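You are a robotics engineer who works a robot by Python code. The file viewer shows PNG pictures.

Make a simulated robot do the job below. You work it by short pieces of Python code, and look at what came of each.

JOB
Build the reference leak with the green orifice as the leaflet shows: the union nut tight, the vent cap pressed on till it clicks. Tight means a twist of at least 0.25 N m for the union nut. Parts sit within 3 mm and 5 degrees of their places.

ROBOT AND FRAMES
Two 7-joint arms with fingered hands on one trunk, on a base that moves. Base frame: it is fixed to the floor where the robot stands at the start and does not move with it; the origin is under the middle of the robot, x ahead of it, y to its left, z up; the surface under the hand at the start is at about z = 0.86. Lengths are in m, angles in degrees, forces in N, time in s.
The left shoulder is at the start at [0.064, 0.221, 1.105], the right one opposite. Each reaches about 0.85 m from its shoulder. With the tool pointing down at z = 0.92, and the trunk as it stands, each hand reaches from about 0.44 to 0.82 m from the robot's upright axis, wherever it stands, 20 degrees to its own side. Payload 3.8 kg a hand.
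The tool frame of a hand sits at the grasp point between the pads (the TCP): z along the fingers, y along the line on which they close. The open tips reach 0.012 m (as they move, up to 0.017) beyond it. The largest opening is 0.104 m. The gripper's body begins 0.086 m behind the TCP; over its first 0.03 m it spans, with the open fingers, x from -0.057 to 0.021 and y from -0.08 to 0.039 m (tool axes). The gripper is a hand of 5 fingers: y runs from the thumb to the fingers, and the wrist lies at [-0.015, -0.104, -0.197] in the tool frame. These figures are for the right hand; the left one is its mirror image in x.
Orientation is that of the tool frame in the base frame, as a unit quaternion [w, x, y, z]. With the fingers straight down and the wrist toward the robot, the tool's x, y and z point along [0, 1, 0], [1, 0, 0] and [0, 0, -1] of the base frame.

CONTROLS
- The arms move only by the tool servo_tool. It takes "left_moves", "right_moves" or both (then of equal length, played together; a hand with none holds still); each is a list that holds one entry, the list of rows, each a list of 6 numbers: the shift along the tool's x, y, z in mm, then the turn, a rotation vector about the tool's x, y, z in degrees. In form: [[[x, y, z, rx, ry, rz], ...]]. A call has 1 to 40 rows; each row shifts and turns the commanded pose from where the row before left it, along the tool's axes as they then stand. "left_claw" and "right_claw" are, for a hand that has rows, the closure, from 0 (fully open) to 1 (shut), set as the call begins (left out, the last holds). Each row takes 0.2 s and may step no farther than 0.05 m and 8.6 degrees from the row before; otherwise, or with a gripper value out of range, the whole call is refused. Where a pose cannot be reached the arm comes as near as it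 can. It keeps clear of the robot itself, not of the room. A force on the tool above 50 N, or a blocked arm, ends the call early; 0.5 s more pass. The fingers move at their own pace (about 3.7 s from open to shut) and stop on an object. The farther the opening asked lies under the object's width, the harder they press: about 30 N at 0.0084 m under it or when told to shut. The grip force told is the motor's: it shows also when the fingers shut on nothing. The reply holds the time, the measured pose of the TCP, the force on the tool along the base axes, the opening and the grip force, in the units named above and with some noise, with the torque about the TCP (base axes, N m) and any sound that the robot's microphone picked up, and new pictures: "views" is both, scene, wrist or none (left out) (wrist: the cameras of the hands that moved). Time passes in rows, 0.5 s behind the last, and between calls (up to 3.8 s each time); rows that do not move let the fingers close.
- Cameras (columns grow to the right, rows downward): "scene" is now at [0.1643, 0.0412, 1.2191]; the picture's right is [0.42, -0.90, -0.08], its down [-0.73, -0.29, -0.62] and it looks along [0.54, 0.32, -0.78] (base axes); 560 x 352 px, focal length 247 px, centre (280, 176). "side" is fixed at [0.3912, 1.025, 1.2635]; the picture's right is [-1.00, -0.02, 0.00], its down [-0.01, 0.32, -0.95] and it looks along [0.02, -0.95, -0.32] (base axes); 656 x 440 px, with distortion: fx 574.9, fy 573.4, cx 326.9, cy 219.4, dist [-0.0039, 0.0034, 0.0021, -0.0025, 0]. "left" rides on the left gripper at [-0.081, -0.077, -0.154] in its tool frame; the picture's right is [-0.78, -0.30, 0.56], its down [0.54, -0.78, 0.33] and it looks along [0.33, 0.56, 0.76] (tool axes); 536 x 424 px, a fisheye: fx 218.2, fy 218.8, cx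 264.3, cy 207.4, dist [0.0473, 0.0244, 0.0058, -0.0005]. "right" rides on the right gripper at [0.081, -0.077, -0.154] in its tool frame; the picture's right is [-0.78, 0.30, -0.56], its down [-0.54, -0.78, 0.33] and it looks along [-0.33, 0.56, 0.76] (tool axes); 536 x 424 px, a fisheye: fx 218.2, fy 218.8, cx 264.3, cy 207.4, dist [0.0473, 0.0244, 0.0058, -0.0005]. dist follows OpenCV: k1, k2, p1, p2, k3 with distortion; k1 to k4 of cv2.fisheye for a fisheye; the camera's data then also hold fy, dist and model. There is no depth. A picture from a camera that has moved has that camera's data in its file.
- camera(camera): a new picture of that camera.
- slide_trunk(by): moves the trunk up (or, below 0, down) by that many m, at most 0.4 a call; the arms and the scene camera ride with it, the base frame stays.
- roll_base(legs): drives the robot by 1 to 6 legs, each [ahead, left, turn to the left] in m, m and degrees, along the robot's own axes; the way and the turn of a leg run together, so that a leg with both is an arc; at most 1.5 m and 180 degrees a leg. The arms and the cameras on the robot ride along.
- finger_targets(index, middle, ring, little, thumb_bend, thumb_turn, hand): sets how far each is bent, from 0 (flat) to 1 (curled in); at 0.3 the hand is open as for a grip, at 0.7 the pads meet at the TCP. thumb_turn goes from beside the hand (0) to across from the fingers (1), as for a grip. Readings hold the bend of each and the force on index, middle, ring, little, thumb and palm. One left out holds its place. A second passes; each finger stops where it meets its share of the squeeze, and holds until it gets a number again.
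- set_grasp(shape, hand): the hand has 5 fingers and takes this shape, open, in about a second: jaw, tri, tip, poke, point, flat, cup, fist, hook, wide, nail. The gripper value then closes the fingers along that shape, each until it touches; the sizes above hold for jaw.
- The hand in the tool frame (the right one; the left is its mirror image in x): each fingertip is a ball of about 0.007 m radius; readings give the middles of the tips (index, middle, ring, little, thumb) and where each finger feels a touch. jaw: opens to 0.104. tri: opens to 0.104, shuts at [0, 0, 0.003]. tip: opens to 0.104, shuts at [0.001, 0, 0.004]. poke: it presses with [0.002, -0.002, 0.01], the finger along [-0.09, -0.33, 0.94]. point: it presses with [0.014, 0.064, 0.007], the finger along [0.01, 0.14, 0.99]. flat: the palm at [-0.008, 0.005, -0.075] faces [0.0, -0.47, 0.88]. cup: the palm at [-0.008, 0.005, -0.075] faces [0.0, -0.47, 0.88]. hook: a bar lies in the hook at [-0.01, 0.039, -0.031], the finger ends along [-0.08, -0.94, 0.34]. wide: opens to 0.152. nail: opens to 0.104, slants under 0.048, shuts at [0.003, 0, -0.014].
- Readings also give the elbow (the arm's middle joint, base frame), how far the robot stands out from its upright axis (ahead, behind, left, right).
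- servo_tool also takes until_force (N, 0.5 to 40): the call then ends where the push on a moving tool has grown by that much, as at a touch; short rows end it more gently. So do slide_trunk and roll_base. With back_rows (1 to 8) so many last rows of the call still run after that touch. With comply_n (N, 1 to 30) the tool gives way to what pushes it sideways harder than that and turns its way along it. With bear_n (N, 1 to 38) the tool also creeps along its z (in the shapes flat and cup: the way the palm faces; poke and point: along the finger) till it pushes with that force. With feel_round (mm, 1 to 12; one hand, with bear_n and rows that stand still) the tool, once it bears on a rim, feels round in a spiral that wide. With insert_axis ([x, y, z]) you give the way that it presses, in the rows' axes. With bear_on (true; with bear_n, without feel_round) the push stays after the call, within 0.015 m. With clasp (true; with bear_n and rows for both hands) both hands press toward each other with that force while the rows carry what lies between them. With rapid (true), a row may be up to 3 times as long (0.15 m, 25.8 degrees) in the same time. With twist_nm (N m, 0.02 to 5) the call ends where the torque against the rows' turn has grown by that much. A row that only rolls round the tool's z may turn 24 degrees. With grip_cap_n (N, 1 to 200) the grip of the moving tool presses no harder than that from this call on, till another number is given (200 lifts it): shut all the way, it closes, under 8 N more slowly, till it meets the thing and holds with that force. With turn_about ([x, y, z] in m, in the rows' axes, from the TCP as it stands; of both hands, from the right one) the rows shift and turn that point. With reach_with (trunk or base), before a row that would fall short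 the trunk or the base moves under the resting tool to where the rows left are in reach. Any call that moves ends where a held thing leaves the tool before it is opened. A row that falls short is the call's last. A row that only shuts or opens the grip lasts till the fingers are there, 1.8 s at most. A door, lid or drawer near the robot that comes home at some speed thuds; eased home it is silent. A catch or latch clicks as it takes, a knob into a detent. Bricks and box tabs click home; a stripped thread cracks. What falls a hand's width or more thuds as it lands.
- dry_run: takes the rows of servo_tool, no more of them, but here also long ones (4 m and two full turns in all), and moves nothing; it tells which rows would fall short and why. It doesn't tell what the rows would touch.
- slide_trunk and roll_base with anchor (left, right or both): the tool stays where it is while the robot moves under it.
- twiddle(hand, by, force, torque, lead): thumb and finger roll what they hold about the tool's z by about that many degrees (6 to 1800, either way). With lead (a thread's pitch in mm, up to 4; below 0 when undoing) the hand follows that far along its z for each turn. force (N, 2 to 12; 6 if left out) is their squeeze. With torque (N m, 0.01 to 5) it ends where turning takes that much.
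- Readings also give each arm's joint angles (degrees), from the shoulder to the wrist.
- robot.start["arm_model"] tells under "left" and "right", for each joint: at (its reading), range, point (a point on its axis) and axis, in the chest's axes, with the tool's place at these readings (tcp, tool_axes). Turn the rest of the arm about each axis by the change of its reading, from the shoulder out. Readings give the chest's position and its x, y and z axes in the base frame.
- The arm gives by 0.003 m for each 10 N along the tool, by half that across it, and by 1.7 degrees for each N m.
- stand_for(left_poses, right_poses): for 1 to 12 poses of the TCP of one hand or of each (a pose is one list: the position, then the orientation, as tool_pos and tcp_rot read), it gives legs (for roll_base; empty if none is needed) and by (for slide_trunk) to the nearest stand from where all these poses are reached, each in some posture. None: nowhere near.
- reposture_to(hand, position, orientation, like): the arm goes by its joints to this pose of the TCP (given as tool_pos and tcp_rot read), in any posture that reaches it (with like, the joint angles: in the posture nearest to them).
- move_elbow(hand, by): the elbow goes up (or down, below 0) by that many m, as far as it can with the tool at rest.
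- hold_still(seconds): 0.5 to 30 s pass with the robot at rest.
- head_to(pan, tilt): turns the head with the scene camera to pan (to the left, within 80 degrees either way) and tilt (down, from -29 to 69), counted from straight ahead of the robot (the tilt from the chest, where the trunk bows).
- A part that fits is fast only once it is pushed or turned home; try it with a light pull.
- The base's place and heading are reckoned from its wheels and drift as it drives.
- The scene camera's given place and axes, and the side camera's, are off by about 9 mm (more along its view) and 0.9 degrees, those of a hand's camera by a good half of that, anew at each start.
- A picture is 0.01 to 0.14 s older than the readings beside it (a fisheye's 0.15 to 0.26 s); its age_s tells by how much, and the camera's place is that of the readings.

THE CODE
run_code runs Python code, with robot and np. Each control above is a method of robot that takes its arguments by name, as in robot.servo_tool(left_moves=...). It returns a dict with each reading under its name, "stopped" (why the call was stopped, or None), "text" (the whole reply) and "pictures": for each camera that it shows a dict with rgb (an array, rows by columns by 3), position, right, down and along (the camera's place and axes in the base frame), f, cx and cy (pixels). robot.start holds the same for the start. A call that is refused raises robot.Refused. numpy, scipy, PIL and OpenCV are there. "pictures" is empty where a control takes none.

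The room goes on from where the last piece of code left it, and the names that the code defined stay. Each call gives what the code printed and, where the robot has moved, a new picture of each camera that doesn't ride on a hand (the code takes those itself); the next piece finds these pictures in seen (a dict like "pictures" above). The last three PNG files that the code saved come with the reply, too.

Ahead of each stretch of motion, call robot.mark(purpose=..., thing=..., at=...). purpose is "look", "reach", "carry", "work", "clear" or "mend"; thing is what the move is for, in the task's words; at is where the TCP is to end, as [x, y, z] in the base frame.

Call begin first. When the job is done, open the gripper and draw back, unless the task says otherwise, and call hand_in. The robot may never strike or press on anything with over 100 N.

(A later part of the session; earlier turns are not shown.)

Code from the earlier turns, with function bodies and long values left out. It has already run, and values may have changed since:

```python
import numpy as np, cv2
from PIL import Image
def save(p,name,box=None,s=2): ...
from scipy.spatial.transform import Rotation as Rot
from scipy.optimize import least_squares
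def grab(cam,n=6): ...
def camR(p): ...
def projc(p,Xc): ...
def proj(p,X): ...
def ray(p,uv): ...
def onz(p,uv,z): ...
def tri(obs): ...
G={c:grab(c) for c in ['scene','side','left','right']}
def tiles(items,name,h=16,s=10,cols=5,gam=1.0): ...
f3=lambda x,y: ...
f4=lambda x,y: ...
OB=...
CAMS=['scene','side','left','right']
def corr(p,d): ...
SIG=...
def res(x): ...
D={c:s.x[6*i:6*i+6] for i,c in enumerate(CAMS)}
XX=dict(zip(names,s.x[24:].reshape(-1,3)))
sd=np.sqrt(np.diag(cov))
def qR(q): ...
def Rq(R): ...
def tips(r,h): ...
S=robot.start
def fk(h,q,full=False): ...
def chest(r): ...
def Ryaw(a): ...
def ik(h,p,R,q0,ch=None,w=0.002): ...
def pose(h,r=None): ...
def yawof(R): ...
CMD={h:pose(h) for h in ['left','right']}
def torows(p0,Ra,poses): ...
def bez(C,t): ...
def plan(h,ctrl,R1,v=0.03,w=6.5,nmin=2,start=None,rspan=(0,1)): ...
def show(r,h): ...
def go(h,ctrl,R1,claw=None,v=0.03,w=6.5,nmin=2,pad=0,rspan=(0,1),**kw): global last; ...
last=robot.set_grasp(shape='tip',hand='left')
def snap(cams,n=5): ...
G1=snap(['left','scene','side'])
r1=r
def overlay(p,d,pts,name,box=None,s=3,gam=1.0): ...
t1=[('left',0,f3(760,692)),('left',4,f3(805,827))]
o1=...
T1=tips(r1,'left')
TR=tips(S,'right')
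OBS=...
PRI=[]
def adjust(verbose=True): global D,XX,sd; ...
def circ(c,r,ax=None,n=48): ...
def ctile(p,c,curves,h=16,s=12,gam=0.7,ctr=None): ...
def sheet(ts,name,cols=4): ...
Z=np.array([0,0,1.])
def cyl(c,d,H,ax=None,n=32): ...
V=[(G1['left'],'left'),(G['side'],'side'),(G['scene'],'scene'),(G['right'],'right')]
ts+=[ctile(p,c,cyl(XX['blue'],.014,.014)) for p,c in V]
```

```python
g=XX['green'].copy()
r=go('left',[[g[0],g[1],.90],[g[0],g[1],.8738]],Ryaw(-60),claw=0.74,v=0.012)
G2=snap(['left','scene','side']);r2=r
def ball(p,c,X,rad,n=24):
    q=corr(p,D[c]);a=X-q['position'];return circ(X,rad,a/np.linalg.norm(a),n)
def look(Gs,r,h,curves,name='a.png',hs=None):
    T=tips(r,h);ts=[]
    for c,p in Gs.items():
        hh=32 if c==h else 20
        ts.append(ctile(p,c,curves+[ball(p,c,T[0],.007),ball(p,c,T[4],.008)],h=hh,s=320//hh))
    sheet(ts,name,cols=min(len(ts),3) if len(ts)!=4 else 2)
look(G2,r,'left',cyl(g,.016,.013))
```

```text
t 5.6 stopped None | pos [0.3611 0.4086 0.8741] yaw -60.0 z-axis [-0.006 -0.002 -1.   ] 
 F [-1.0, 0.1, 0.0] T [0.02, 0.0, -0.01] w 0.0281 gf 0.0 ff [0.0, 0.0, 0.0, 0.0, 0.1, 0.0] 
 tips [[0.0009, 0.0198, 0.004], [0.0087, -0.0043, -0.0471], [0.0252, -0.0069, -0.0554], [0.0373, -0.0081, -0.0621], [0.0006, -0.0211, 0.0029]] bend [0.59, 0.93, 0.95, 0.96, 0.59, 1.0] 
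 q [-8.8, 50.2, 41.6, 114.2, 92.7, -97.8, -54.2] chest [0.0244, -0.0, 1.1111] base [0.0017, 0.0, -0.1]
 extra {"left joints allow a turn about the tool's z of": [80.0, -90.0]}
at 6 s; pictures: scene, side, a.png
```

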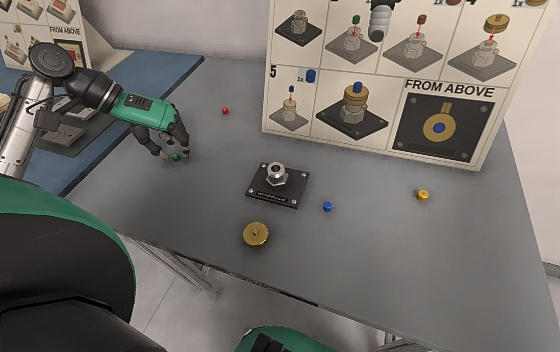

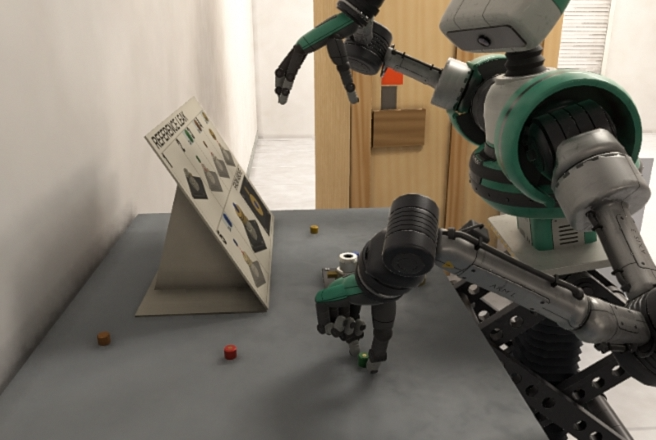

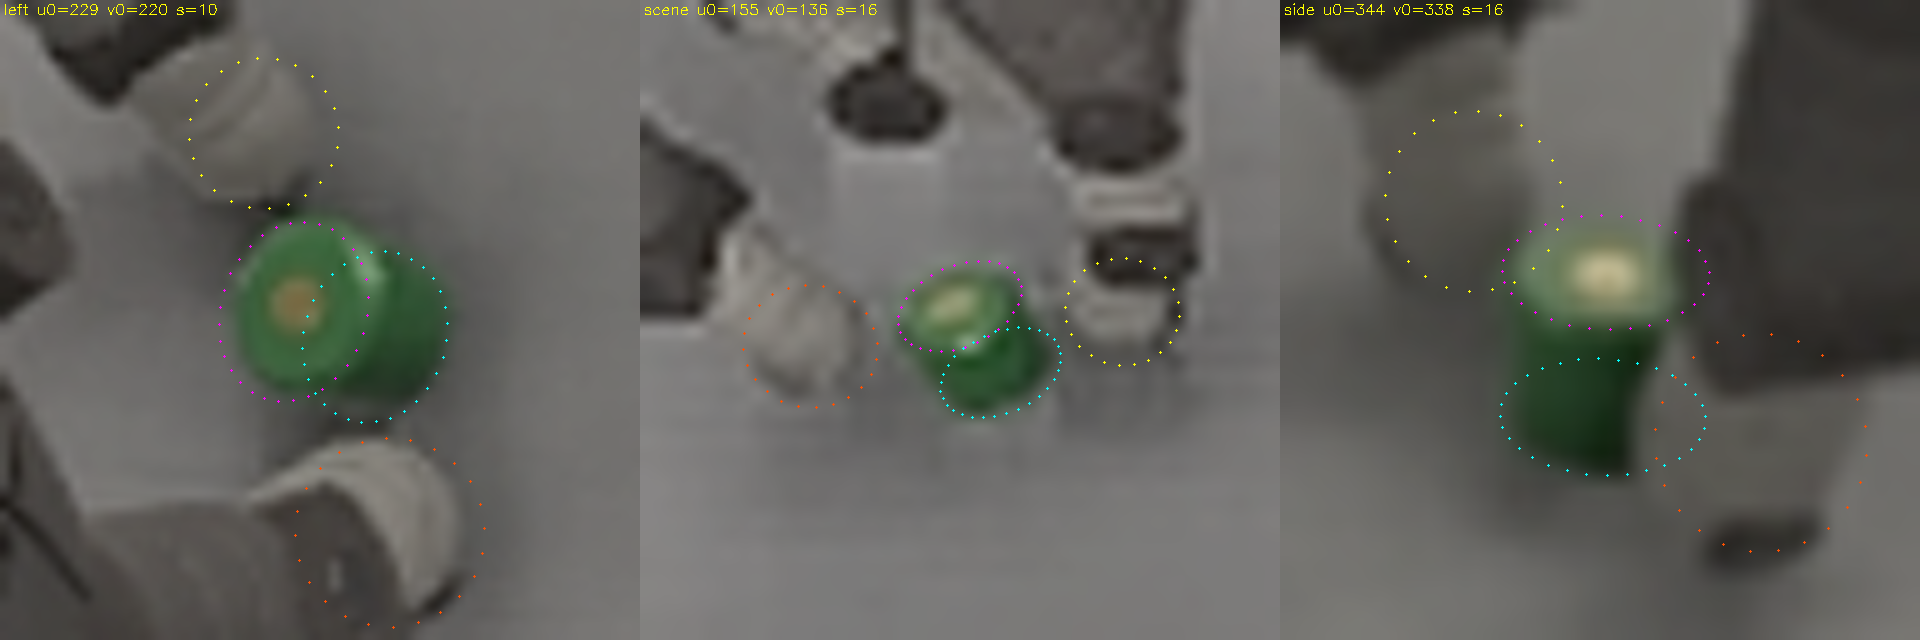

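```python
def grip(h,claw,n=1,**kw):
    global last
    last=robot.servo_tool(**{h+'_moves':[[[0.]*6]*n],h+'_claw':claw},**kw);show(last,h);return last
r=grip('left',1.0,grip_cap_n=8)
G3=snap(['left','scene','side']);r3=r
look(G3,r,'left',cyl(g,.016,.013))
```

```text
t 7.1 stopped None | pos [0.361  0.4086 0.8742] yaw -60.0 z-axis [-0.006 -0.002 -1.   ] 
 F [-0.1, 0.0, -0.5] T [-0.03, 0.03, -0.01] w 0.0134 gf 8.2 ff [6.3, 0.1, 0.0, 0.0, 6.3, 0.0] 
 tips [[-0.0011, 0.0113, 0.004], [0.0081, -0.0035, -0.0513], [0.0257, -0.0071, -0.0595], [0.0355, -0.0066, -0.0663], [-0.0003, -0.0147, 0.002]] bend [0.67, 0.96, 0.98, 0.99, 0.64, 1.0] 
 q [-8.8, 50.2, 41.7, 114.2, 92.7, -97.8, -54.2] chest [0.0243, -0.0, 1.1111] base [0.0017, 0.0, -0.1]
 extra {'left_mean force': [-0.03, 0.01, 0.1], 'left_touch': [[-0.0007, 0.0062, 0.0039], None, None, None, [-0.0007, -0.0084, 0.0033]], 'right_mean force': [0.02, 0.21, 0.02], "left joints allow a turn about the tool's z of": [80.0, -90.0]}
at 7 s; pictures: scene, side, a.png
```

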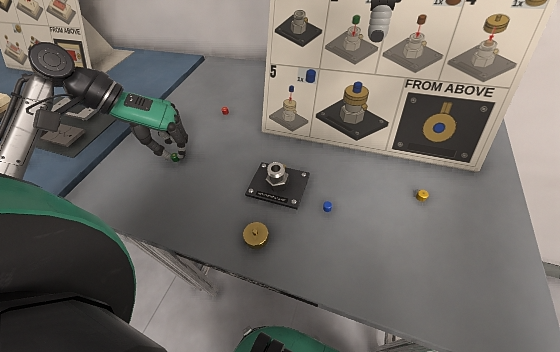

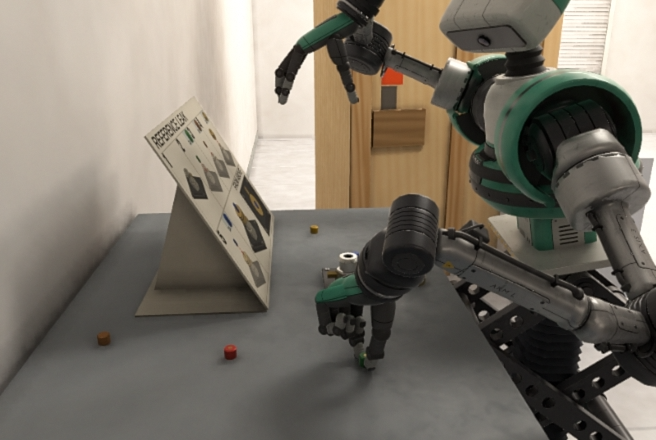

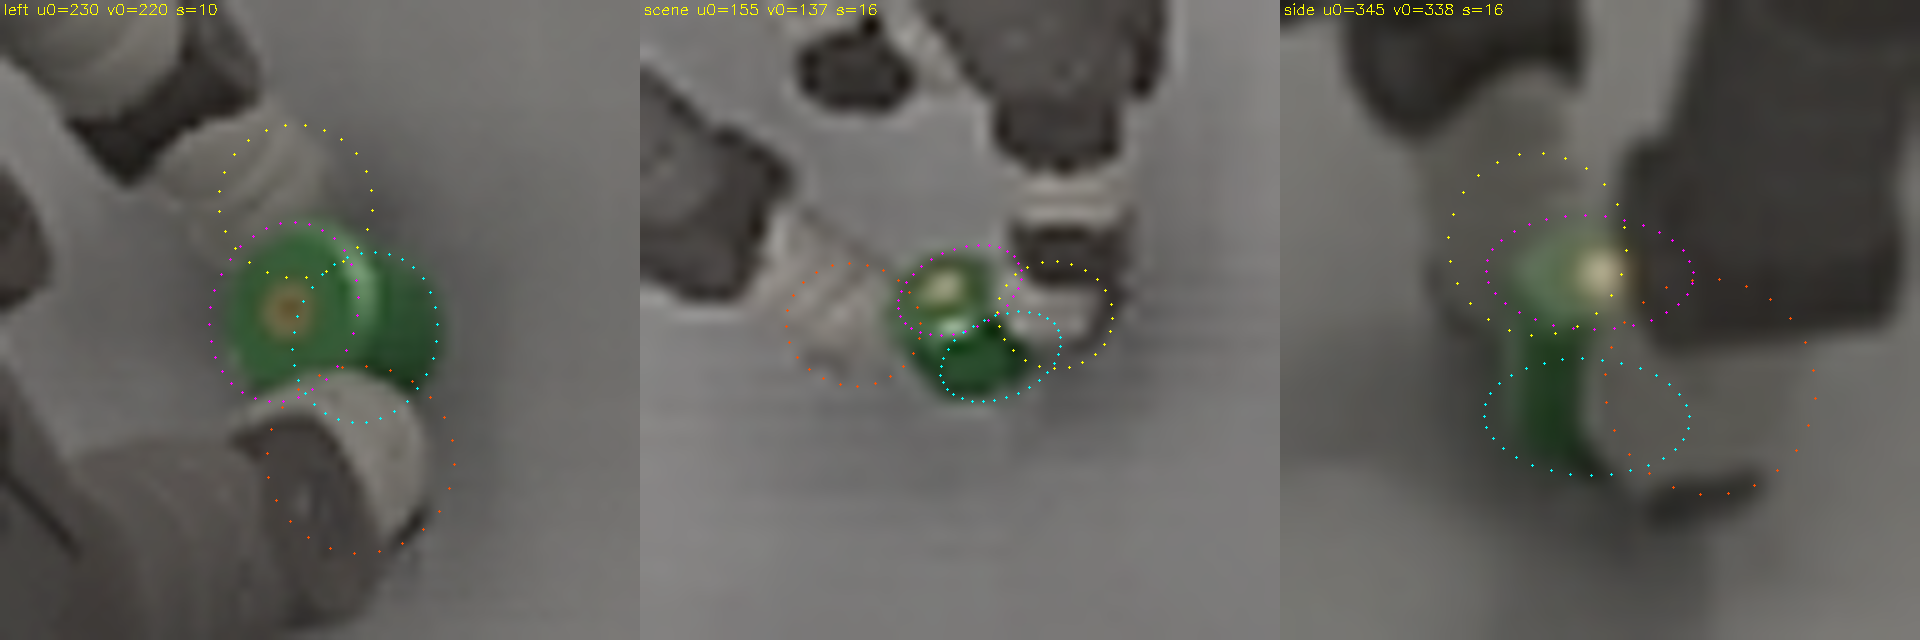

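```python
H=XX['hole'].copy()
robot.mark(purpose='carry',thing='green orifice',at=[float(H[0]),float(H[1]),0.921])
ctrl=[[g[0],g[1],.98],[g[0],g[1]-.03,.99],[H[0],H[1]+.03,.99],[H[0],H[1]-.001,.948]]
rows,_=plan('left',ctrl,Ryaw(-80),v=0.028,rspan=(.1,1));d=robot.dry_run(left_moves=[rows])['text'];print(d)
if d.startswith('every'):
    r=go('left',ctrl,Ryaw(-80),v=0.028,rspan=(.1,1))
    G4=snap(['left','scene','side']);r4=r
    def inhand(r,h,o):
        p,R=pose(h,r);return p+R@np.array(o)
    og=np.array([0.0003,-0.0005,0.0061])
    look(G4,r,'left',cyl(inhand(r,'left',og),.016,.013)+[circ(H,.0085,n=32),circ(H,.015)])
    overlay(G4['left'],D['left'],list(XX.values()),'b.png');
```

```text
every row is in reach
left fingertips at the last pose, as now bent (base frame): [[0.379, 0.167, 0.944], [0.385, 0.183, 0.999], [0.401, 0.189, 1.008], [0.412, 0.191, 1.014], [0.375, 0.192, 0.946]]
t 10.6 stopped None | pos [0.3779 0.1782 0.9473] yaw -79.9 z-axis [-0.004 -0.002 -1.   ] 
 F [-0.7, -0.2, -0.4] T [0.0, 0.0, -0.01] w 0.0127 gf 7.8 ff [6.5, 0.0, 0.0, 0.0, 6.4, 0.1] 
 tips [[-0.0011, 0.0113, 0.004], [0.0082, -0.0016, -0.059], [0.0249, -0.0046, -0.0648], [0.0368, -0.006, -0.0712], [-0.0001, -0.0148, 0.0028]] bend [0.66, 1.0, 1.0, 1.0, 0.64, 1.0] 
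 q [-7.3, 110.5, 20.3, 129.7, 132.7, -50.0, -47.0] chest [0.0244, -0.0, 1.1112] base [0.0017, 0.0, -0.1]
 extra {'left_touch': [[-0.0011, 0.0059, 0.0043], None, None, None, [-0.0012, -0.0095, 0.0028]], "left joints allow a turn about the tool's z of": [130.0, -40.0]}
at 11 s; pictures: scene, side, a.png, b.png
```

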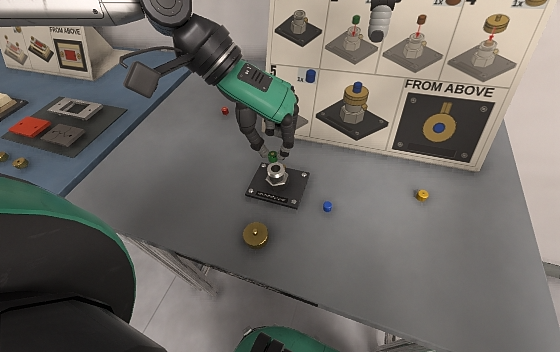

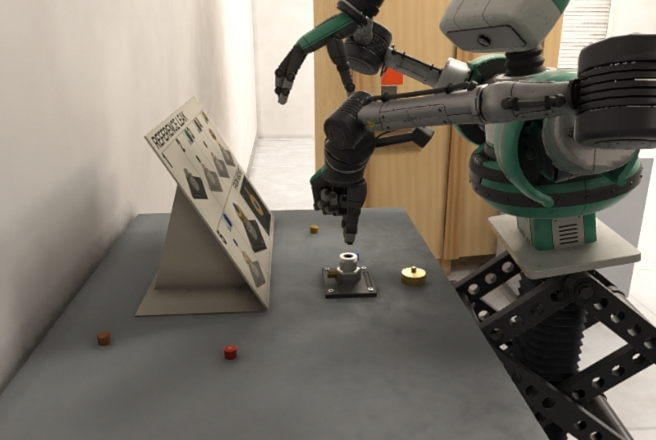

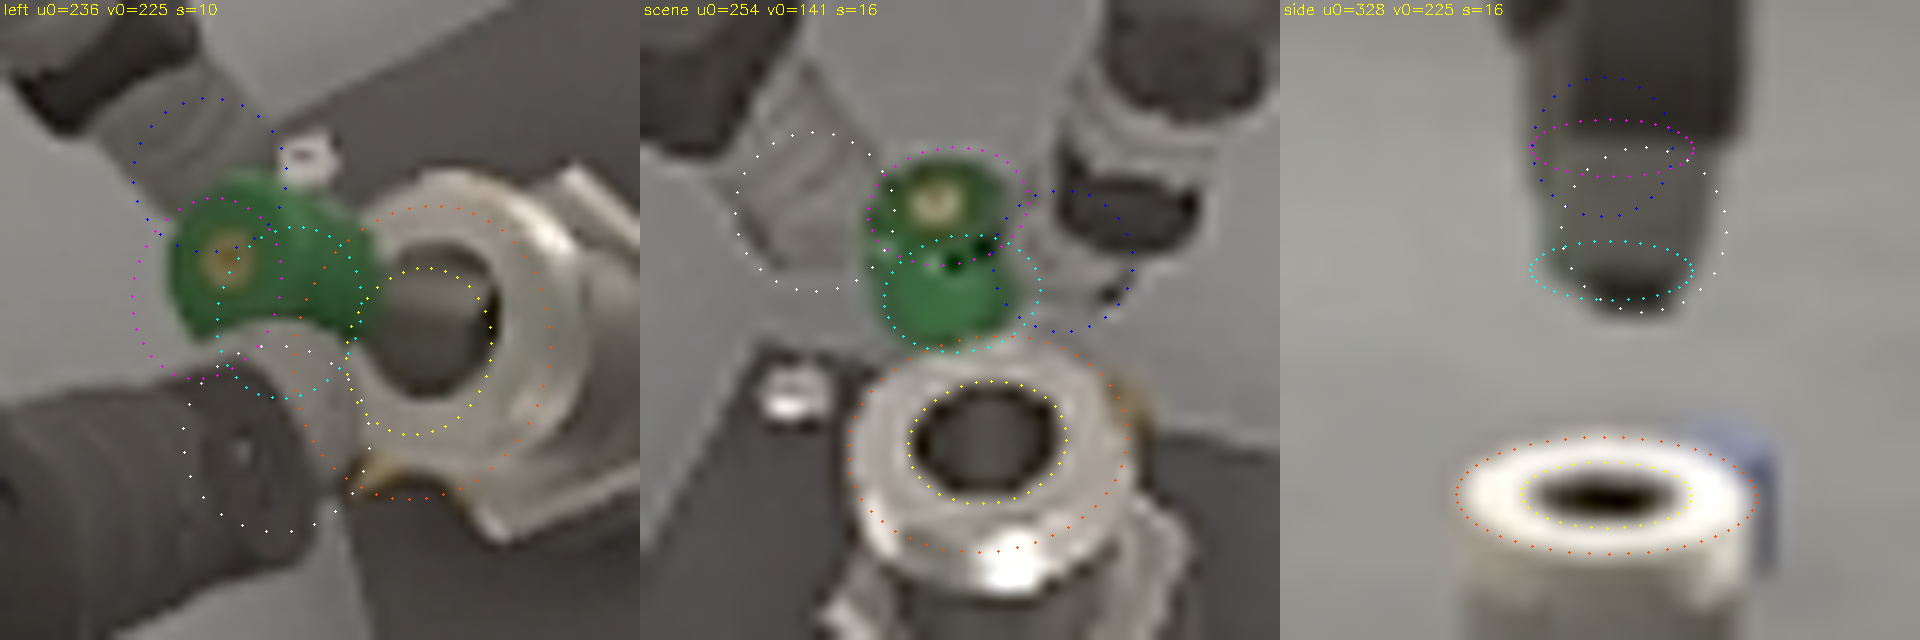

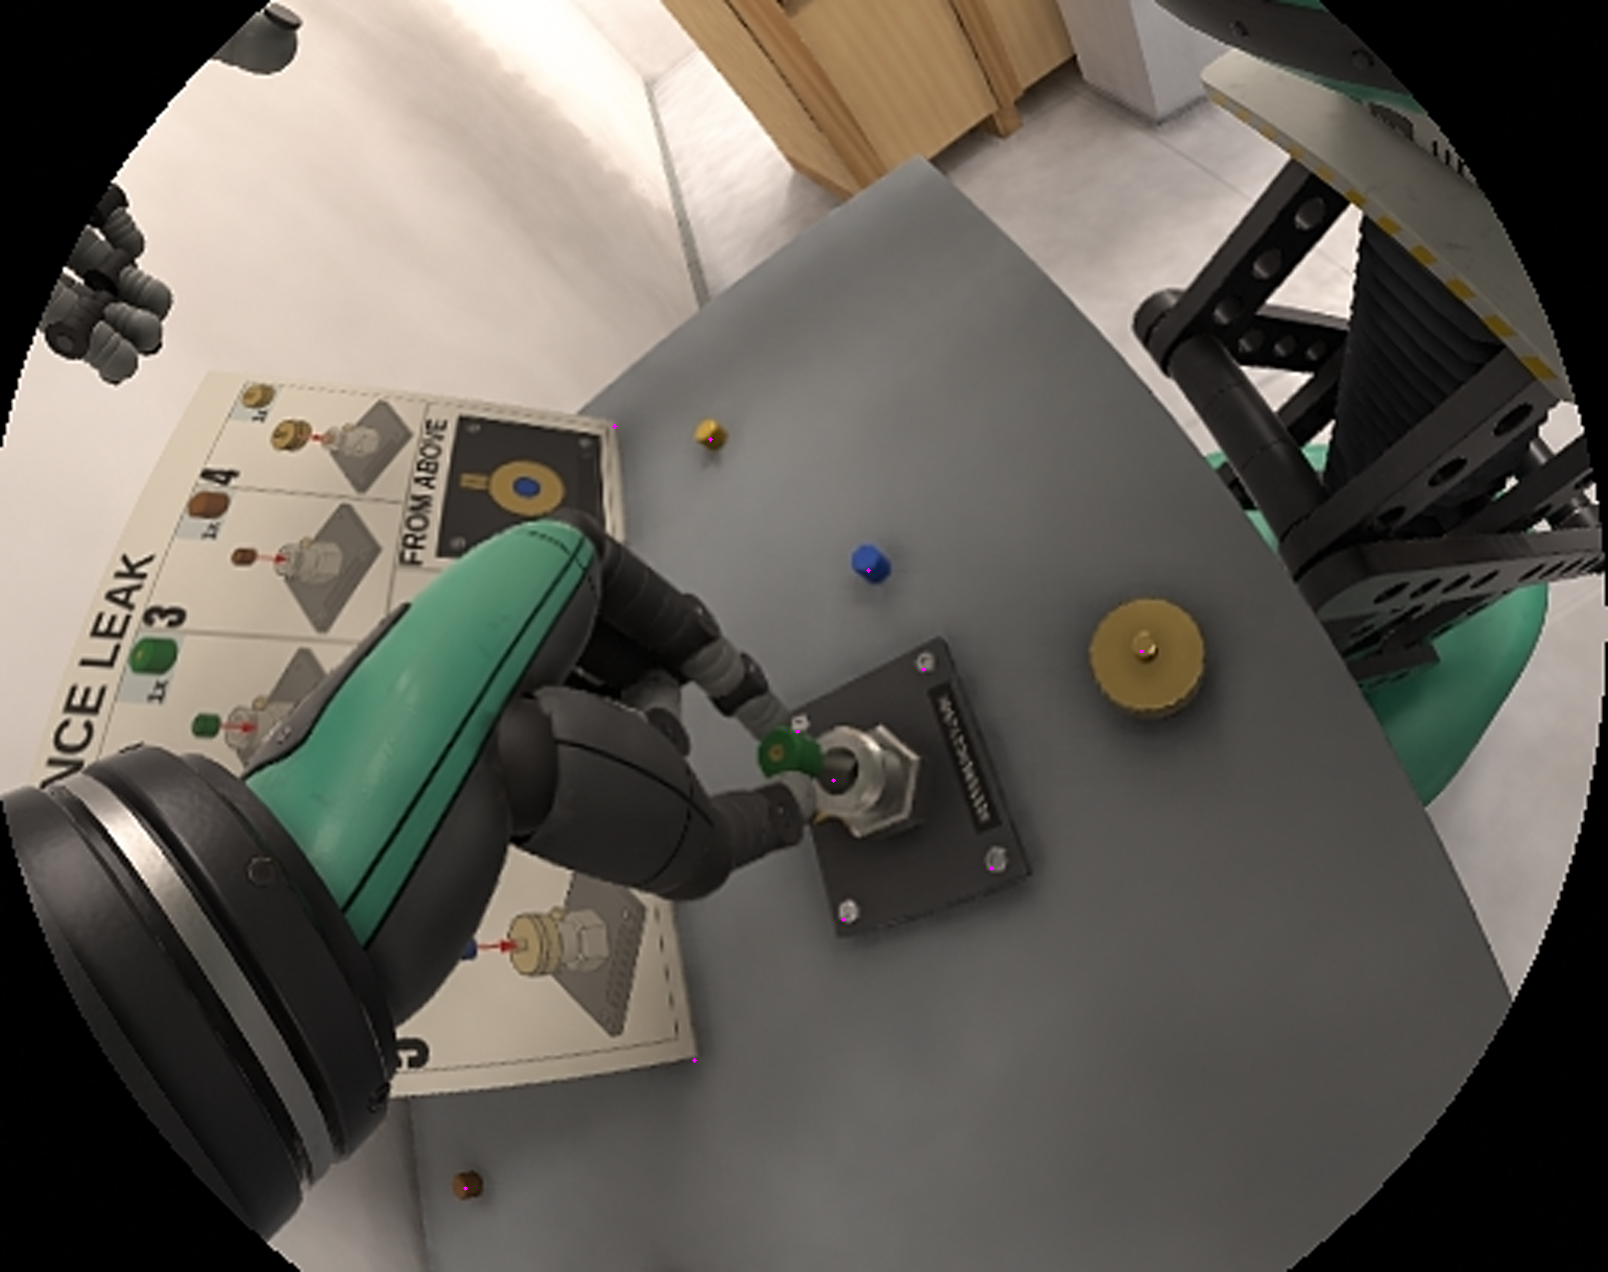

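```python
for Gs,r in [(G,S),(G1,r1),(G2,r2),(G3,r3),(G4,r4)]:
    p,R=pose('left',r);c=Gs['left']
    print((R.T@(c['position']-p)*1000).round(1),np.degrees(Rot.from_matrix(R.T@camR(c)).as_rotvec()).round(2),Gs['scene']['position'],Gs['scene']['along'])
for i in range(3):
    c=robot.camera(camera='left')['pictures']['left'];print(c['position'],c['along'],c['age_s'])
for r in [S,r1,r2,r3,r4]:
    cp_,cR_=chest(r);T,RT=fk('left',r['left_joint angles']);print(((cp_+cR_@T-pose('left',r)[0])*1000).round(1),np.degrees(Rot.from_matrix(cR_@RT@pose('left',r)[1].T).as_rotvec()).round(2))
```

```text
[ -81.   -76.5 -154.9] [ -38.48  -38.51 -143.7 ] [0.1643 0.0412 1.2191] [ 0.5364  0.3202 -0.7808]
[ -79.7  -78.2 -153.6] [ -38.77  -38.69 -143.57] [0.1642 0.0412 1.2189] [ 0.5364  0.3203 -0.7809]
[ -79.   -77.5 -154.5] [ -38.94  -38.66 -143.49] [0.1643 0.0412 1.2189] [ 0.5363  0.3203 -0.7809]
[ -79.1  -77.4 -154.6] [ -38.95  -38.63 -143.5 ] [0.1643 0.0412 1.2189] [ 0.5363  0.3203 -0.7809]
[ -81.6  -75.7 -154.1] [ -38.74  -38.57 -143.75] [0.1644 0.0412 1.219 ] [ 0.5363  0.3202 -0.7809]
[0.2849 0.2388 1.1016] [ 0.4254 -0.4902 -0.7608] 0.212
[0.2849 0.2388 1.1016] [ 0.4254 -0.4902 -0.7608] 0.212
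[0.2849 0.2388 1.1016] [ 0.4254 -0.4902 -0.7608] 0.212
[-1.2 -0.2 -1. ] [-0.01  0.04 -0.02]
[-1.6 -0.2 -1.7] [-0.21 -0.19  0.  ]
[-0.2  0.4 -0.9] [-0.12 -0.2  -0.06]
[-0.   0.8 -0.5] [-0.1  -0.28 -0.  ]
[-1.3 -1.1 -0.7] [0.02 0.04 0.16]
at 11 s; pictures: none, as the robot has not moved
```

```python
MOUNT={}
for h in ['left','right']:
    p,R=pose(h,S);MOUNT[h]=(R.T@(G[h]['position']-p),R.T@camR(G[h]))
def fixcam(pic,r,h):
    p,R=pose(h,r);pic.setdefault('orig',{k:pic[k].copy() for k in ['position','right','down','along']})
    pic['position']=p+R@MOUNT[h][0];pic['right'],pic['down'],pic['along']=(R@MOUNT[h][1]).T
for Gs,r in [(G1,r1),(G2,r2),(G3,r3),(G4,r4)]: fixcam(Gs['left'],r,'left')
def snap(cams,n=5):
    Gs={c:grab(c,n) for c in cams}
    for h in ['left','right']:
        if h in Gs: fixcam(Gs[h],last,h)
    return Gs
o4={'yellow':f3(711,434),'blue':f3(871,563),'hole':(236+42.9-.5,225+32.0-.5),'nuttop':f3(1143,643),'s_fl':f3(848,911),'s_nl':f3(996,859),'s_nr':f3(926,661),'s_fr':f3(800,723),'l_bl':f3(697,1056),'l_br':f3(616,422),'brown':f3(467,1185)}
tiles([(G4['left'],uv,k) for k,uv in o4.items()]+[(G2['left'],(229+34.2-.5,220+31.3-.5),'green')],'a.png',h=16,s=10,gam=0.7,cols=4)
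```

```text
at 11 s; pictures: a.png
```

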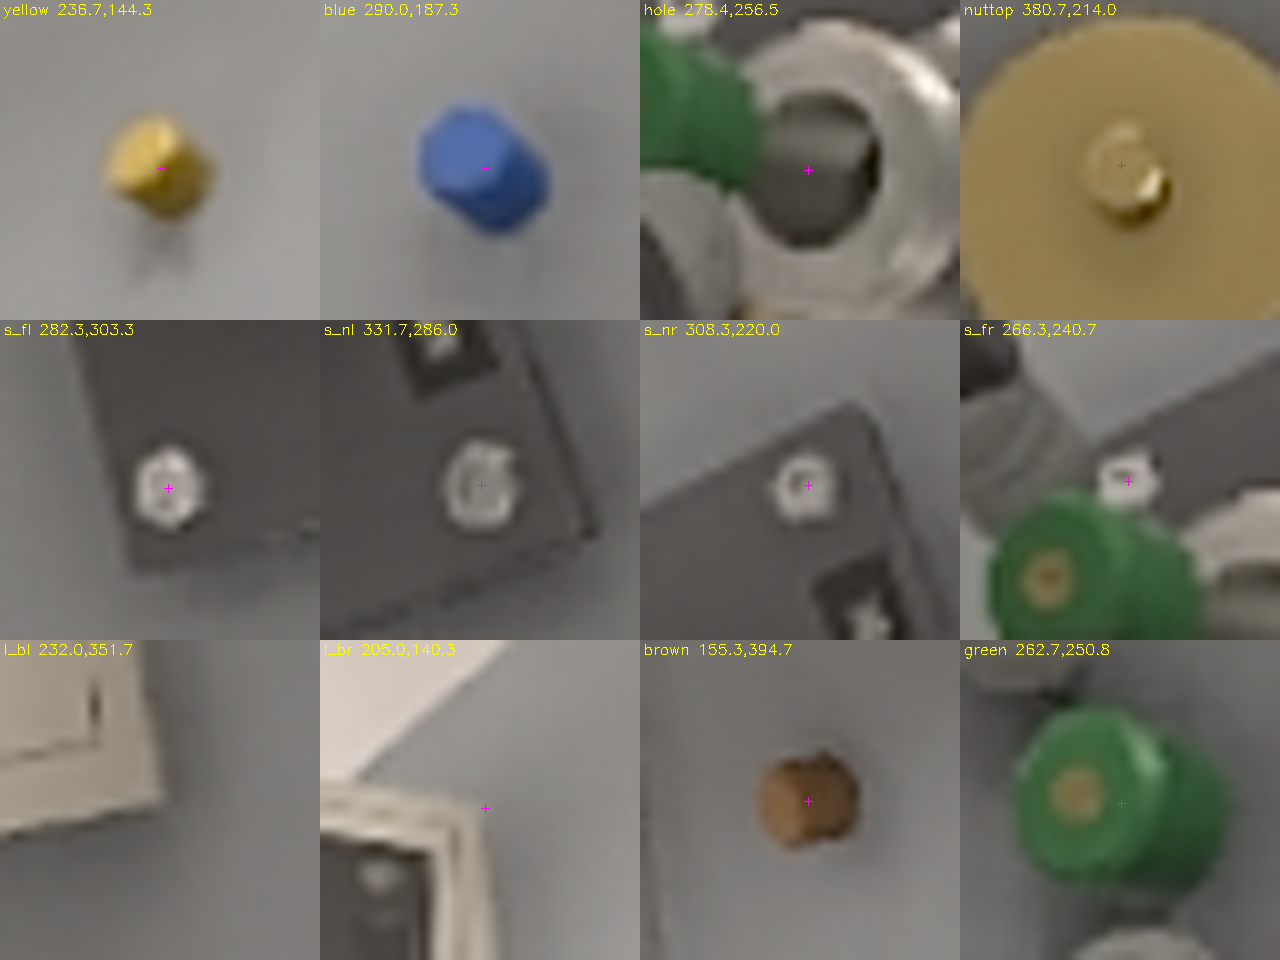

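```python
o4['s_nr']=(307.9,220.1);o4['l_bl']=(232.6,351.7);o4['l_br']=(204.7,140.0);o4['blue']=(289.8,187.4);o4['yellow']=(236.6,144.4);o4['brown']=(155.5,394.7)
for k,uv in o4.items(): OBS.append((G4['left'],'left',k,uv,0.7 if k[0]=='l' else 0.25))
OBS.append((G2['left'],'left','green',(262.7,250.7),0.25))
# first try with the reported camera poses, then with those from the tool pose
for Gs in [G1,G2,G4]: Gs['left'].update(Gs['left']['orig'])
adjust(False)
for Gs,r in [(G1,r1),(G2,r2),(G3,r3),(G4,r4)]: fixcam(Gs['left'],r,'left')
adjust()
```

```text
cost 42.9 170
scene [ -1.    6.7 -25.4] [-0.49  0.07  0.49]
side [-5.8 -3.4 -4.8] [-0.5   0.19  0.32]
left [ 6.8 -2.9 -2.8] [-0.01  0.14 -0.02]
right [-1.5 -1.2  0.6] [-0.4   0.11  0.25]
green [0.3616 0.409  0.8675] [0.5 0.5 0.7]
red [0.5314 0.3928 0.8675] [0.6 0.8 0.7]
brown [0.7054 0.3609 0.8676] [0.9 1.  0.8]
yellow [ 0.4413 -0.0621  0.8675] [0.8 1.1 0.7]
blue [0.3628 0.0778 0.8674] [0.6 0.7 0.8]
hole [0.3771 0.1775 0.9102] [0.5 0.6 0.7]
nuttop [0.2694 0.1654 0.8848] [0.5 0.5 0.7]
cost 38.6 170
scene [ -1.1   5.1 -24.1] [-0.59 -0.02  0.37]
side [-3.5 -3.2 -4. ] [-0.49  0.02  0.18]
left [ 6.2 -2.3 -2.4] [-0.15  0.07 -0.23]
right [-2.8 -1.1  0.8] [-0.21  0.1   0.14]
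green [0.3608 0.4088 0.8677] [0.4 0.5 0.7]
red [0.5305 0.3938 0.8678] [0.6 0.7 0.7]
brown [0.7044 0.3625 0.8677] [0.9 1.  0.8]
yellow [ 0.4423 -0.0604  0.8678] [0.7 1.  0.7]
blue [0.3635 0.079  0.868 ] [0.6 0.6 0.8]
hole [0.3774 0.1785 0.9108] [0.5 0.5 0.6]
nuttop [0.27   0.1661 0.8858] [0.4 0.5 0.7]
s_fl [0.4046 0.2219 0.8708] [0.4 0.5 0.6]
s_fr [0.4115 0.1401 0.8708] [0.5 0.6 0.6]
s_nl [0.3428 0.2163 0.8708] [0.4 0.5 0.6]
s_nr [0.35   0.1348 0.8708] [0.5 0.5 0.6]
l_bl [0.4963 0.2741 0.8643] [0.8 0.8 1. ]
l_br [ 0.5328 -0.1446  0.8653] [1.6 1.9 1.8]
l_tl [0.6451 0.2876 1.1256] [1.  1.  0.8]
  out left green (262.7, 250.7) [-0.6  0.3]
at 11 s; pictures: none, as the robot has not moved
```

```python
import inspect
def adjust(verbose=True):
    global D,XX,sd
    names=[]
    for o in OBS:
        if isinstance(o[2],str) and o[2] not in names: names.append(o[2])
    pics=[];ps=[]
    for o in OBS:
        if o[1] in('left','right') and not any(o[0] is p for p in pics): pics.append(o[0])
    n=len(names)
    X0=np.array([XX[k] if k in XX else tri([(corr(o[0],D[o[1]]),o[3]) for o in OBS if isinstance(o[2],str) and o[2]==k])[0] for k in names])
    groups={}
    for j,o in enumerate(OBS): groups.setdefault(id(o[0]),[]).append(j)
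    pid={id(p):i for i,p in enumerate(pics)}
    for p in pics: p.pop('E',None)
    ps=np.array([.0008]*3+[.0025]*3)
    def res(x):
        Dd={c:x[6*i:6*i+6] for i,c in enumerate(CAMS)};X=dict(zip(names,x[24:24+3*n].reshape(-1,3)));E=x[24+3*n:].reshape(-1,6)
        r=np.zeros((len(OBS),2))
        for g,js in groups.items():
            p,c=OBS[js[0]][:2];q=corr(p,Dd[c]+(E[pid[g]] if g in pid else 0))
            r[js]=(proj(q,np.array([X[OBS[j][2]] if isinstance(OBS[j][2],str) else OBS[j][2] for j in js]))-np.array([OBS[j][3] for j in js]))/np.array([[OBS[j][4]] for j in js])
        r=list(r.ravel())
        for c in CAMS: r+=list(Dd[c]/SIG[c]/1.5)
        r+=list((E/ps).ravel())
        for k in ['red','yellow','brown']: r.append((X[k][2]-X['green'][2])/0.0004)
        for k in ['s_fr','s_nl','s_nr']: r.append((X[k][2]-X['s_fl'][2])/0.0002)
        for f in PRI: r+=list(np.atleast_1d(f(X)))
        return np.array(r)
    s=least_squares(res,np.r_[np.concatenate([D[c] for c in CAMS]),X0.ravel(),np.zeros(6*len(pics))],loss='soft_l1',f_scale=2)
    D={c:s.x[6*i:6*i+6] for i,c in enumerate(CAMS)};XX=dict(zip(names,s.x[24:24+3*n].reshape(-1,3)))
    for p,e in zip(pics,s.x[24+3*n:].reshape(-1,6)): p['E']=e;print('E',(e[:3]*1000).round(1),np.degrees(e[3:]).round(2))
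    sd=np.sqrt(np.diag(np.linalg.inv(s.jac.T@s.jac)))
    print('cost',round(s.cost,1),len(OBS)*2)
    for c in CAMS: print(c,(D[c][:3]*1000).round(1),np.degrees(D[c][3:]).round(2))
    for i,k in enumerate(names):
        if verbose or k[1]!='_': print(k,XX[k].round(4),(1000*sd[24+3*i:27+3*i]).round(1))
    rr=s.fun[:2*len(OBS)].reshape(-1,2)
    for o,e in zip(OBS,rr):
        if np.abs(e).max()>2.2: print('  out',o[1],o[2],o[3],(e*o[4]).round(1))
def corr(p,d):
    d=d+p.get('E',0)
    q=dict(p);q.pop('E',None);R=camR(p);q['position']=p['position']+R@d[:3]
    R2=R@Rot.from_rotvec(d[3:]).as_matrix();q['right'],q['down'],q['along']=R2.T;return q
PRI=[lambda X:(X['hole'][:2]-np.mean([X[k][:2] for k in ['s_fl','s_fr','s_nl','s_nr']],0))/0.0001]
OBS+=[(G1['left'],'left','gdot',(282.6,254.6),.25),(G2['left'],'left','gdot',(258.3,249.9),.25),(G['side'],'side','gdot',(363.9,354.7),.25),(G['scene'],'scene','gdot',(174.3,154.4),.3)]
adjust(False)
H=XX['hole'].copy()
dot,e=tri([(corr(G4['left'],D['left']),(258.3,250.3)),(corr(G4['scene'],D['scene']),(272.0,153.2))]);print('dot',dot,e,'dot-hole',(dot-H)*1000)
cg=dot-Z*(XX['gdot'][2]-XX['green'][2])
sheet([ctile(G4[c],c,cyl(cg,.0155,.0125)+[circ(H,.008,n=32),circ(H,.015)],h=hh,s=800//(2*hh)) for c,hh in [('left',25),('scene',16)]],'a.png',2)
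```

```text
E [ 0.8 -0.5  0.4] [ 0.    0.04 -0.05]
E [-0.1 -0.   0. ] [-0.01  0.    0.02]
E [ 0.5  0.3 -0.3] [ 0.12  0.05 -0.01]
E [-0.2 -0.3 -0.1] [-0.09  0.01  0.01]
E [-1.   0.4 -0.1] [-0.04 -0.1   0.02]
cost 28.3 178
scene [ -0.6   5.3 -23.1] [-0.52 -0.1   0.31]
side [-3.2 -3.4 -2.8] [-0.5  -0.01  0.21]
left [ 6.1 -2.3 -1.9] [-0.19  0.02 -0.24]
right [-2.4 -0.8  1.4] [-0.12  0.01  0.16]
green [0.3612 0.409  0.8682] [0.5 0.6 0.7]
red [0.5306 0.3939 0.8683] [0.7 0.8 0.7]
brown [0.7041 0.3628 0.8683] [1.  1.1 0.8]
yellow [ 0.4427 -0.0596  0.8682] [0.9 1.1 0.8]
blue [0.364  0.0794 0.8683] [0.7 0.7 0.8]
hole [0.3777 0.1785 0.9109] [0.5 0.6 0.6]
nuttop [0.2706 0.1662 0.8859] [0.6 0.6 0.7]
gdot [0.3613 0.4093 0.8749] [0.5 0.6 0.7]
dot [0.37640149 0.17955471 0.94901236] [array([-0.1, -0. ]), array([-0.,  0.])] dot-hole [-1.31720032  1.00684966 38.08694742]
at 11 s; pictures: a.png
```

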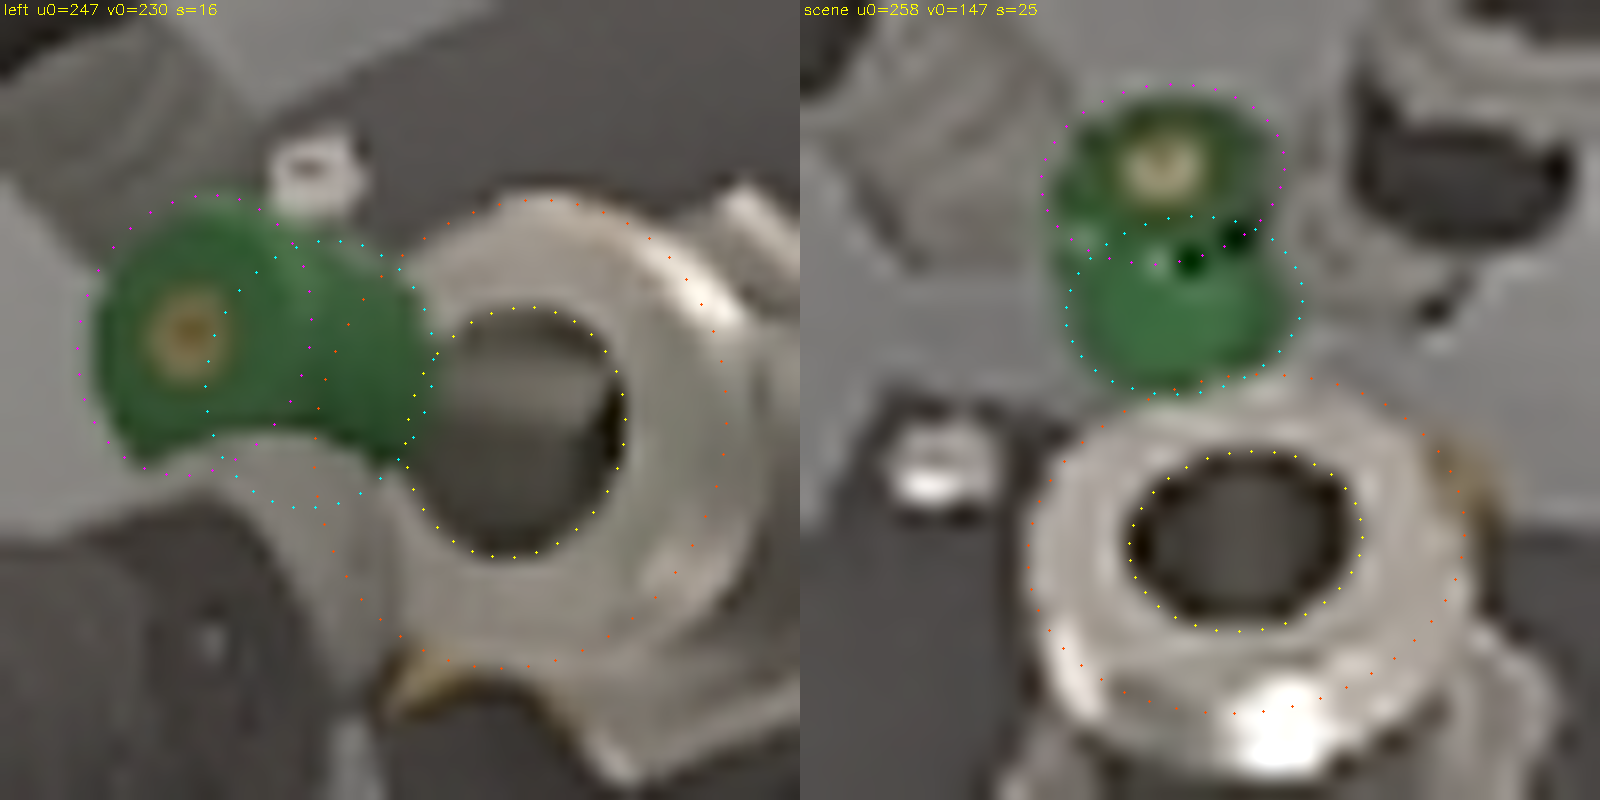

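```python
p,R=CMD['left']
r=go('left',[p+[.0013,-.001,-.010],p+[.0013,-.001,-.0232]],R,v=0.008)
G5=snap(['left','scene']);r5=r
cg5=cg+pose('left',r5)[0]-pose('left',r4)[0]
def dotpos(p,uv0,rad=3.2):
    im=p['rgb'].astype(float);uv=np.array(uv0,float)
    yy,xx=np.mgrid[:im.shape[0],:im.shape[1]]
    a=im[...,0]-0.55*im[...,1]
    for _ in range(5):
        m=np.hypot(xx-uv[0],yy-uv[1])<rad;w=np.clip(a[m]-(a[m].min()+.3*(a[m].max()-a[m].min())),0,None);uv=np.array([(xx[m]*w).sum(),(yy[m]*w).sum()])/w.sum()
    return uv
for Gs,c0 in [(G4,cg),(G5,cg5)]:
    ob=[(corr(Gs[c],D[c]),dotpos(Gs[c],proj(corr(Gs[c],D[c]),c0+Z*.0067)[0],rad)) for c,rad in [('left',4.5),('scene',2.6)]]
    dd,e=tri(ob);print([o[1].round(2) for o in ob],((dd-H)*1000).round(2),e)
sheet([ctile(G5[c],c,cyl(dd-Z*.0067,.015,.0125)+[circ(H,.008,n=32),circ(H,.015)],h=hh,s=800//(2*hh)) for c,hh in [('left',25),('scene',16)]],'a.png',2)
```

```text
t 11.7 stopped None | pos [0.3786 0.176  0.9238] yaw -79.9 z-axis [-0.004 -0.002 -1.   ] 
 F [2.0, 0.1, -0.4] T [0.0, -0.01, 0.01] w 0.0127 gf 7.8 ff [6.5, 0.0, 0.0, 0.1, 6.4, 0.0] 
 tips [[-0.0011, 0.0113, 0.004], [0.0082, -0.0016, -0.059], [0.0249, -0.0046, -0.0648], [0.0368, -0.006, -0.0712], [-0.0001, -0.0148, 0.0028]] bend [0.66, 1.0, 1.0, 1.0, 0.64, 1.0] 
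 q [-11.0, 111.0, 19.8, 129.8, 131.0, -46.6, -48.3] chest [0.0244, -0.0, 1.1112] base [0.0017, 0.0, -0.1]
 extra {'left_touch': [[-0.001, 0.0056, 0.0037], None, None, None, [-0.0014, -0.0096, 0.0029]], "left joints allow a turn about the tool's z of": [160.0, -30.0]}
[array([258.29, 250.56]), array([272.08, 153.39])] [-1.01  1.04 37.48] [array([0.1, 0. ]), array([ 0., -0.])]
[array([258.33, 250.5 ]), array([274.32, 162.23])] [-1.44 -0.42 16.38] [array([-0.6,  0. ]), array([-0.1,  0.3])]
at 12 s; pictures: scene, side, a.png
```

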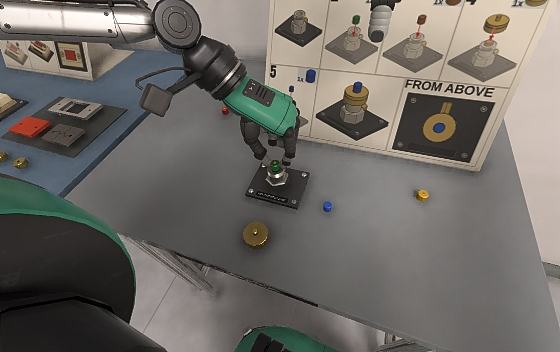

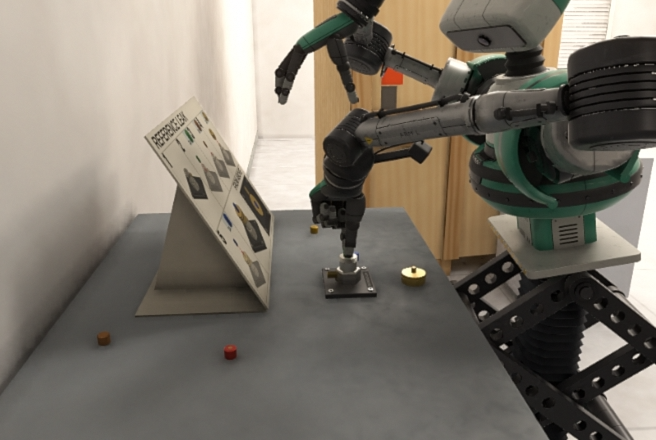

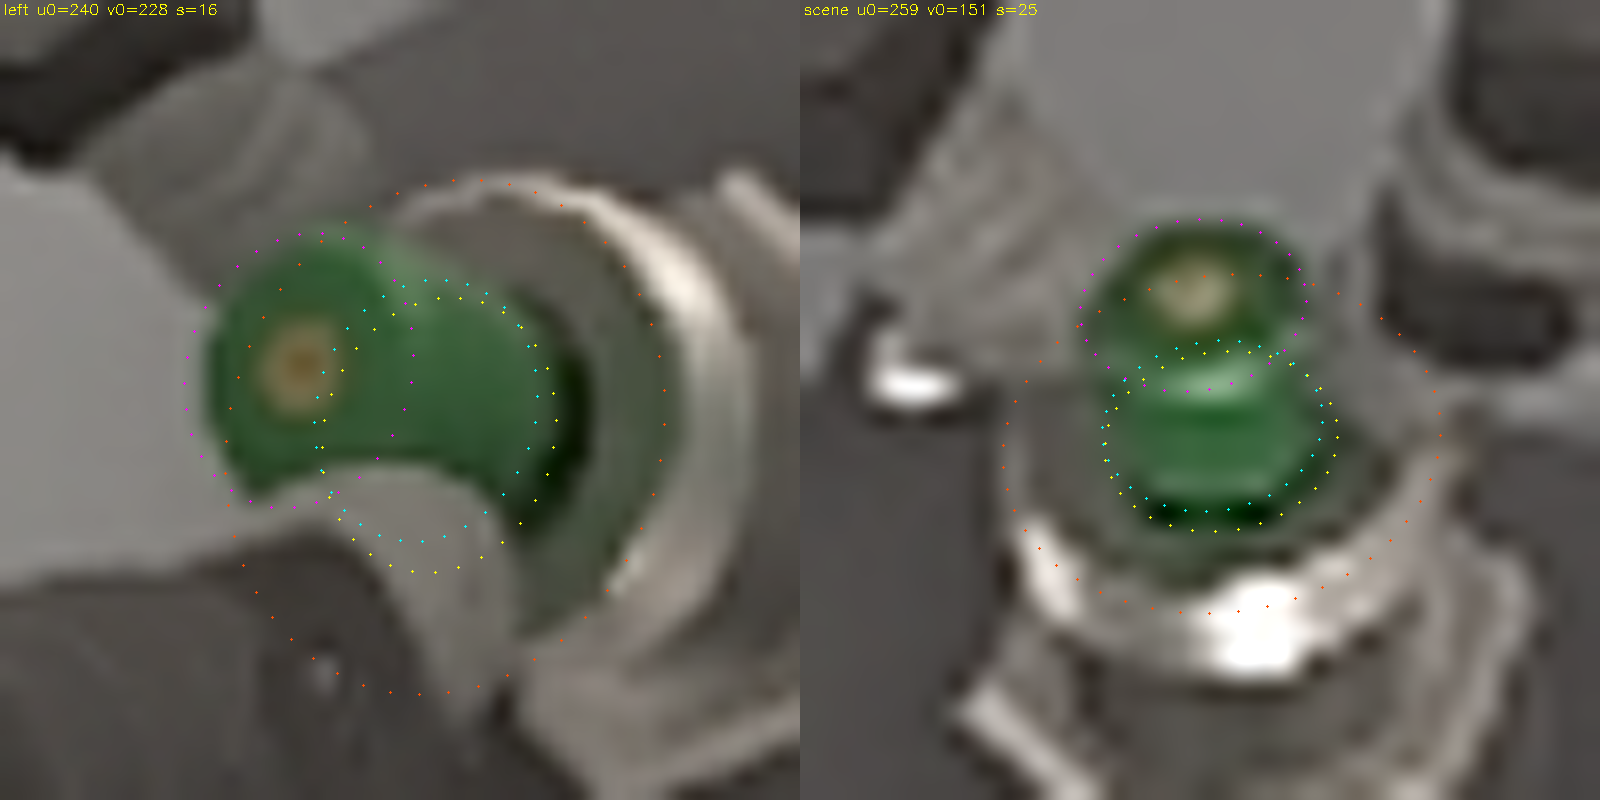

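```python
from scipy import ndimage as ndi
def blob(p,uv0,kind,rad):
    s=6;u,v=int(round(uv0[0])),int(round(uv0[1]));h=int(rad+5)
    im=p['rgb']
    if u-h<0 or v-h<0 or u+h>=im.shape[1] or v+h>=im.shape[0]: return None
    t=cv2.resize(im[v-h:v+h+1,u-h:u+h+1].astype(np.float32),None,fx=s,fy=s,interpolation=cv2.INTER_CUBIC)
    sm=t.sum(2)+10
    a={'s':sm,'blue':(t[...,2]-t[...,0])/sm,'yellow':(t[...,0]-t[...,2])/sm,'brown':(t[...,0]-t[...,2])/sm,'red':(t[...,0]-t[...,1])/sm}[kind]
    yy,xx=np.mgrid[:a.shape[0],:a.shape[1]];rr=np.hypot(xx-(h+.5)*s,yy-(h+.5)*s)/s
    lo=np.percentile(a[rr<rad+4],25);hi=np.percentile(a[rr<rad],70)
    m=ndi.binary_fill_holes(a>lo+(0.45 if kind=='s' else 0.35)*(hi-lo));m=ndi.binary_opening(m,iterations=5)
    lab,n=ndi.label(m)
    if n==0: return None
    k=np.argmax([((lab==i+1)&(rr<rad)).sum() for i in range(n)])+1;m=lab==k
    if m[0].any() or m[-1].any() or m[:,0].any() or m[:,-1].any(): return None
    ar=m.sum()/s/s/(np.pi*rad**2)
    return np.array([(xx[m].mean()+.5)/s-.5+u-h,(yy[m].mean()+.5)/s-.5+v-h]),ar
def register(p,c,keys,extra=(),ps=(.001,.003)):
    p.pop('E',None);q=corr(p,D[c]);ob=[]
    for k in keys:
        uv=proj(q,XX[k])[0];rad=q['f']*(.0043 if k[1]=='_' else .008)/np.linalg.norm(XX[k]-q['position'])
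        b=blob(p,uv,'s' if k[1]=='_' else k,rad)
        if b and np.linalg.norm(b[0]-uv)<4.5 and .45<b[1]<2: ob.append((k,b[0]))
    ob+=list(extra)
    sg=np.array([ps[0]]*3+[ps[1]]*3)
    f=lambda e:np.r_[((proj(corr(p,D[c]+e),np.array([XX[k] for k,_ in ob]))-np.array([u for _,u in ob]))/.25).ravel(),e/sg]
    s=least_squares(f,np.zeros(6),loss='soft_l1');p['E']=s.x
    print('reg',c,(s.x[:3]*1000).round(1),np.degrees(s.x[3:]).round(2),{k:(e*.25).round(1).tolist() for (k,_),e in zip(ob,s.fun[:-6].reshape(-1,2))})
    return ob
SC=['s_fl','s_fr','s_nl','s_nr']
ob5=register(G5['left'],'left',['s_fl','s_nl','s_nr','blue','yellow','brown'])
def gdot(Gs,c0):
    ob=[(corr(Gs[c],D[c]),dotpos(Gs[c],proj(corr(Gs[c],D[c]),c0+Z*.0067)[0],rad)) for c,rad in [('left',4.5),('scene',2.6)]]
    dd,e=tri(ob);print([o[1].round(2) for o in ob],((dd-H)*1000).round(2),e,'range',np.linalg.norm(dd-ob[0][0]['position']));return dd
gdot(G4,cg);dd=gdot(G5,cg5)
print('range at pick',np.linalg.norm(XX['gdot']-corr(G2['left'],D['left'])['position']))
sheet([ctile(G5[c],c,cyl(dd-Z*.0067,.015,.0125)+[circ(H,.008,n=32),circ(H,.015)],h=hh,s=800//(2*hh)) for c,hh in [('left',25),('scene',16)]],'a.png',2)
```

```text
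reg left [-1.9  0.1 -2. ] [ 0.01 -0.11  0.01] {'s_fl': [0.0, 0.3], 's_nl': [-0.0, -0.1], 's_nr': [-0.0, 0.1], 'blue': [-0.1, -0.2], 'yellow': [0.1, -0.1]}
[array([258.29, 250.56]), array([272.08, 153.39])] [-1.01  1.04 37.48] [array([0.1, 0. ]), array([ 0., -0.])] range 0.19143092426400937
[array([258.33, 250.5 ]), array([274.32, 162.23])] [-0.16 -0.33 16.61] [array([ 0.8, -0. ]), array([ 0.2, -0.4])] range 0.19089180454337548
range at pick 0.19263853956497776
at 12 s; pictures: a.png
```

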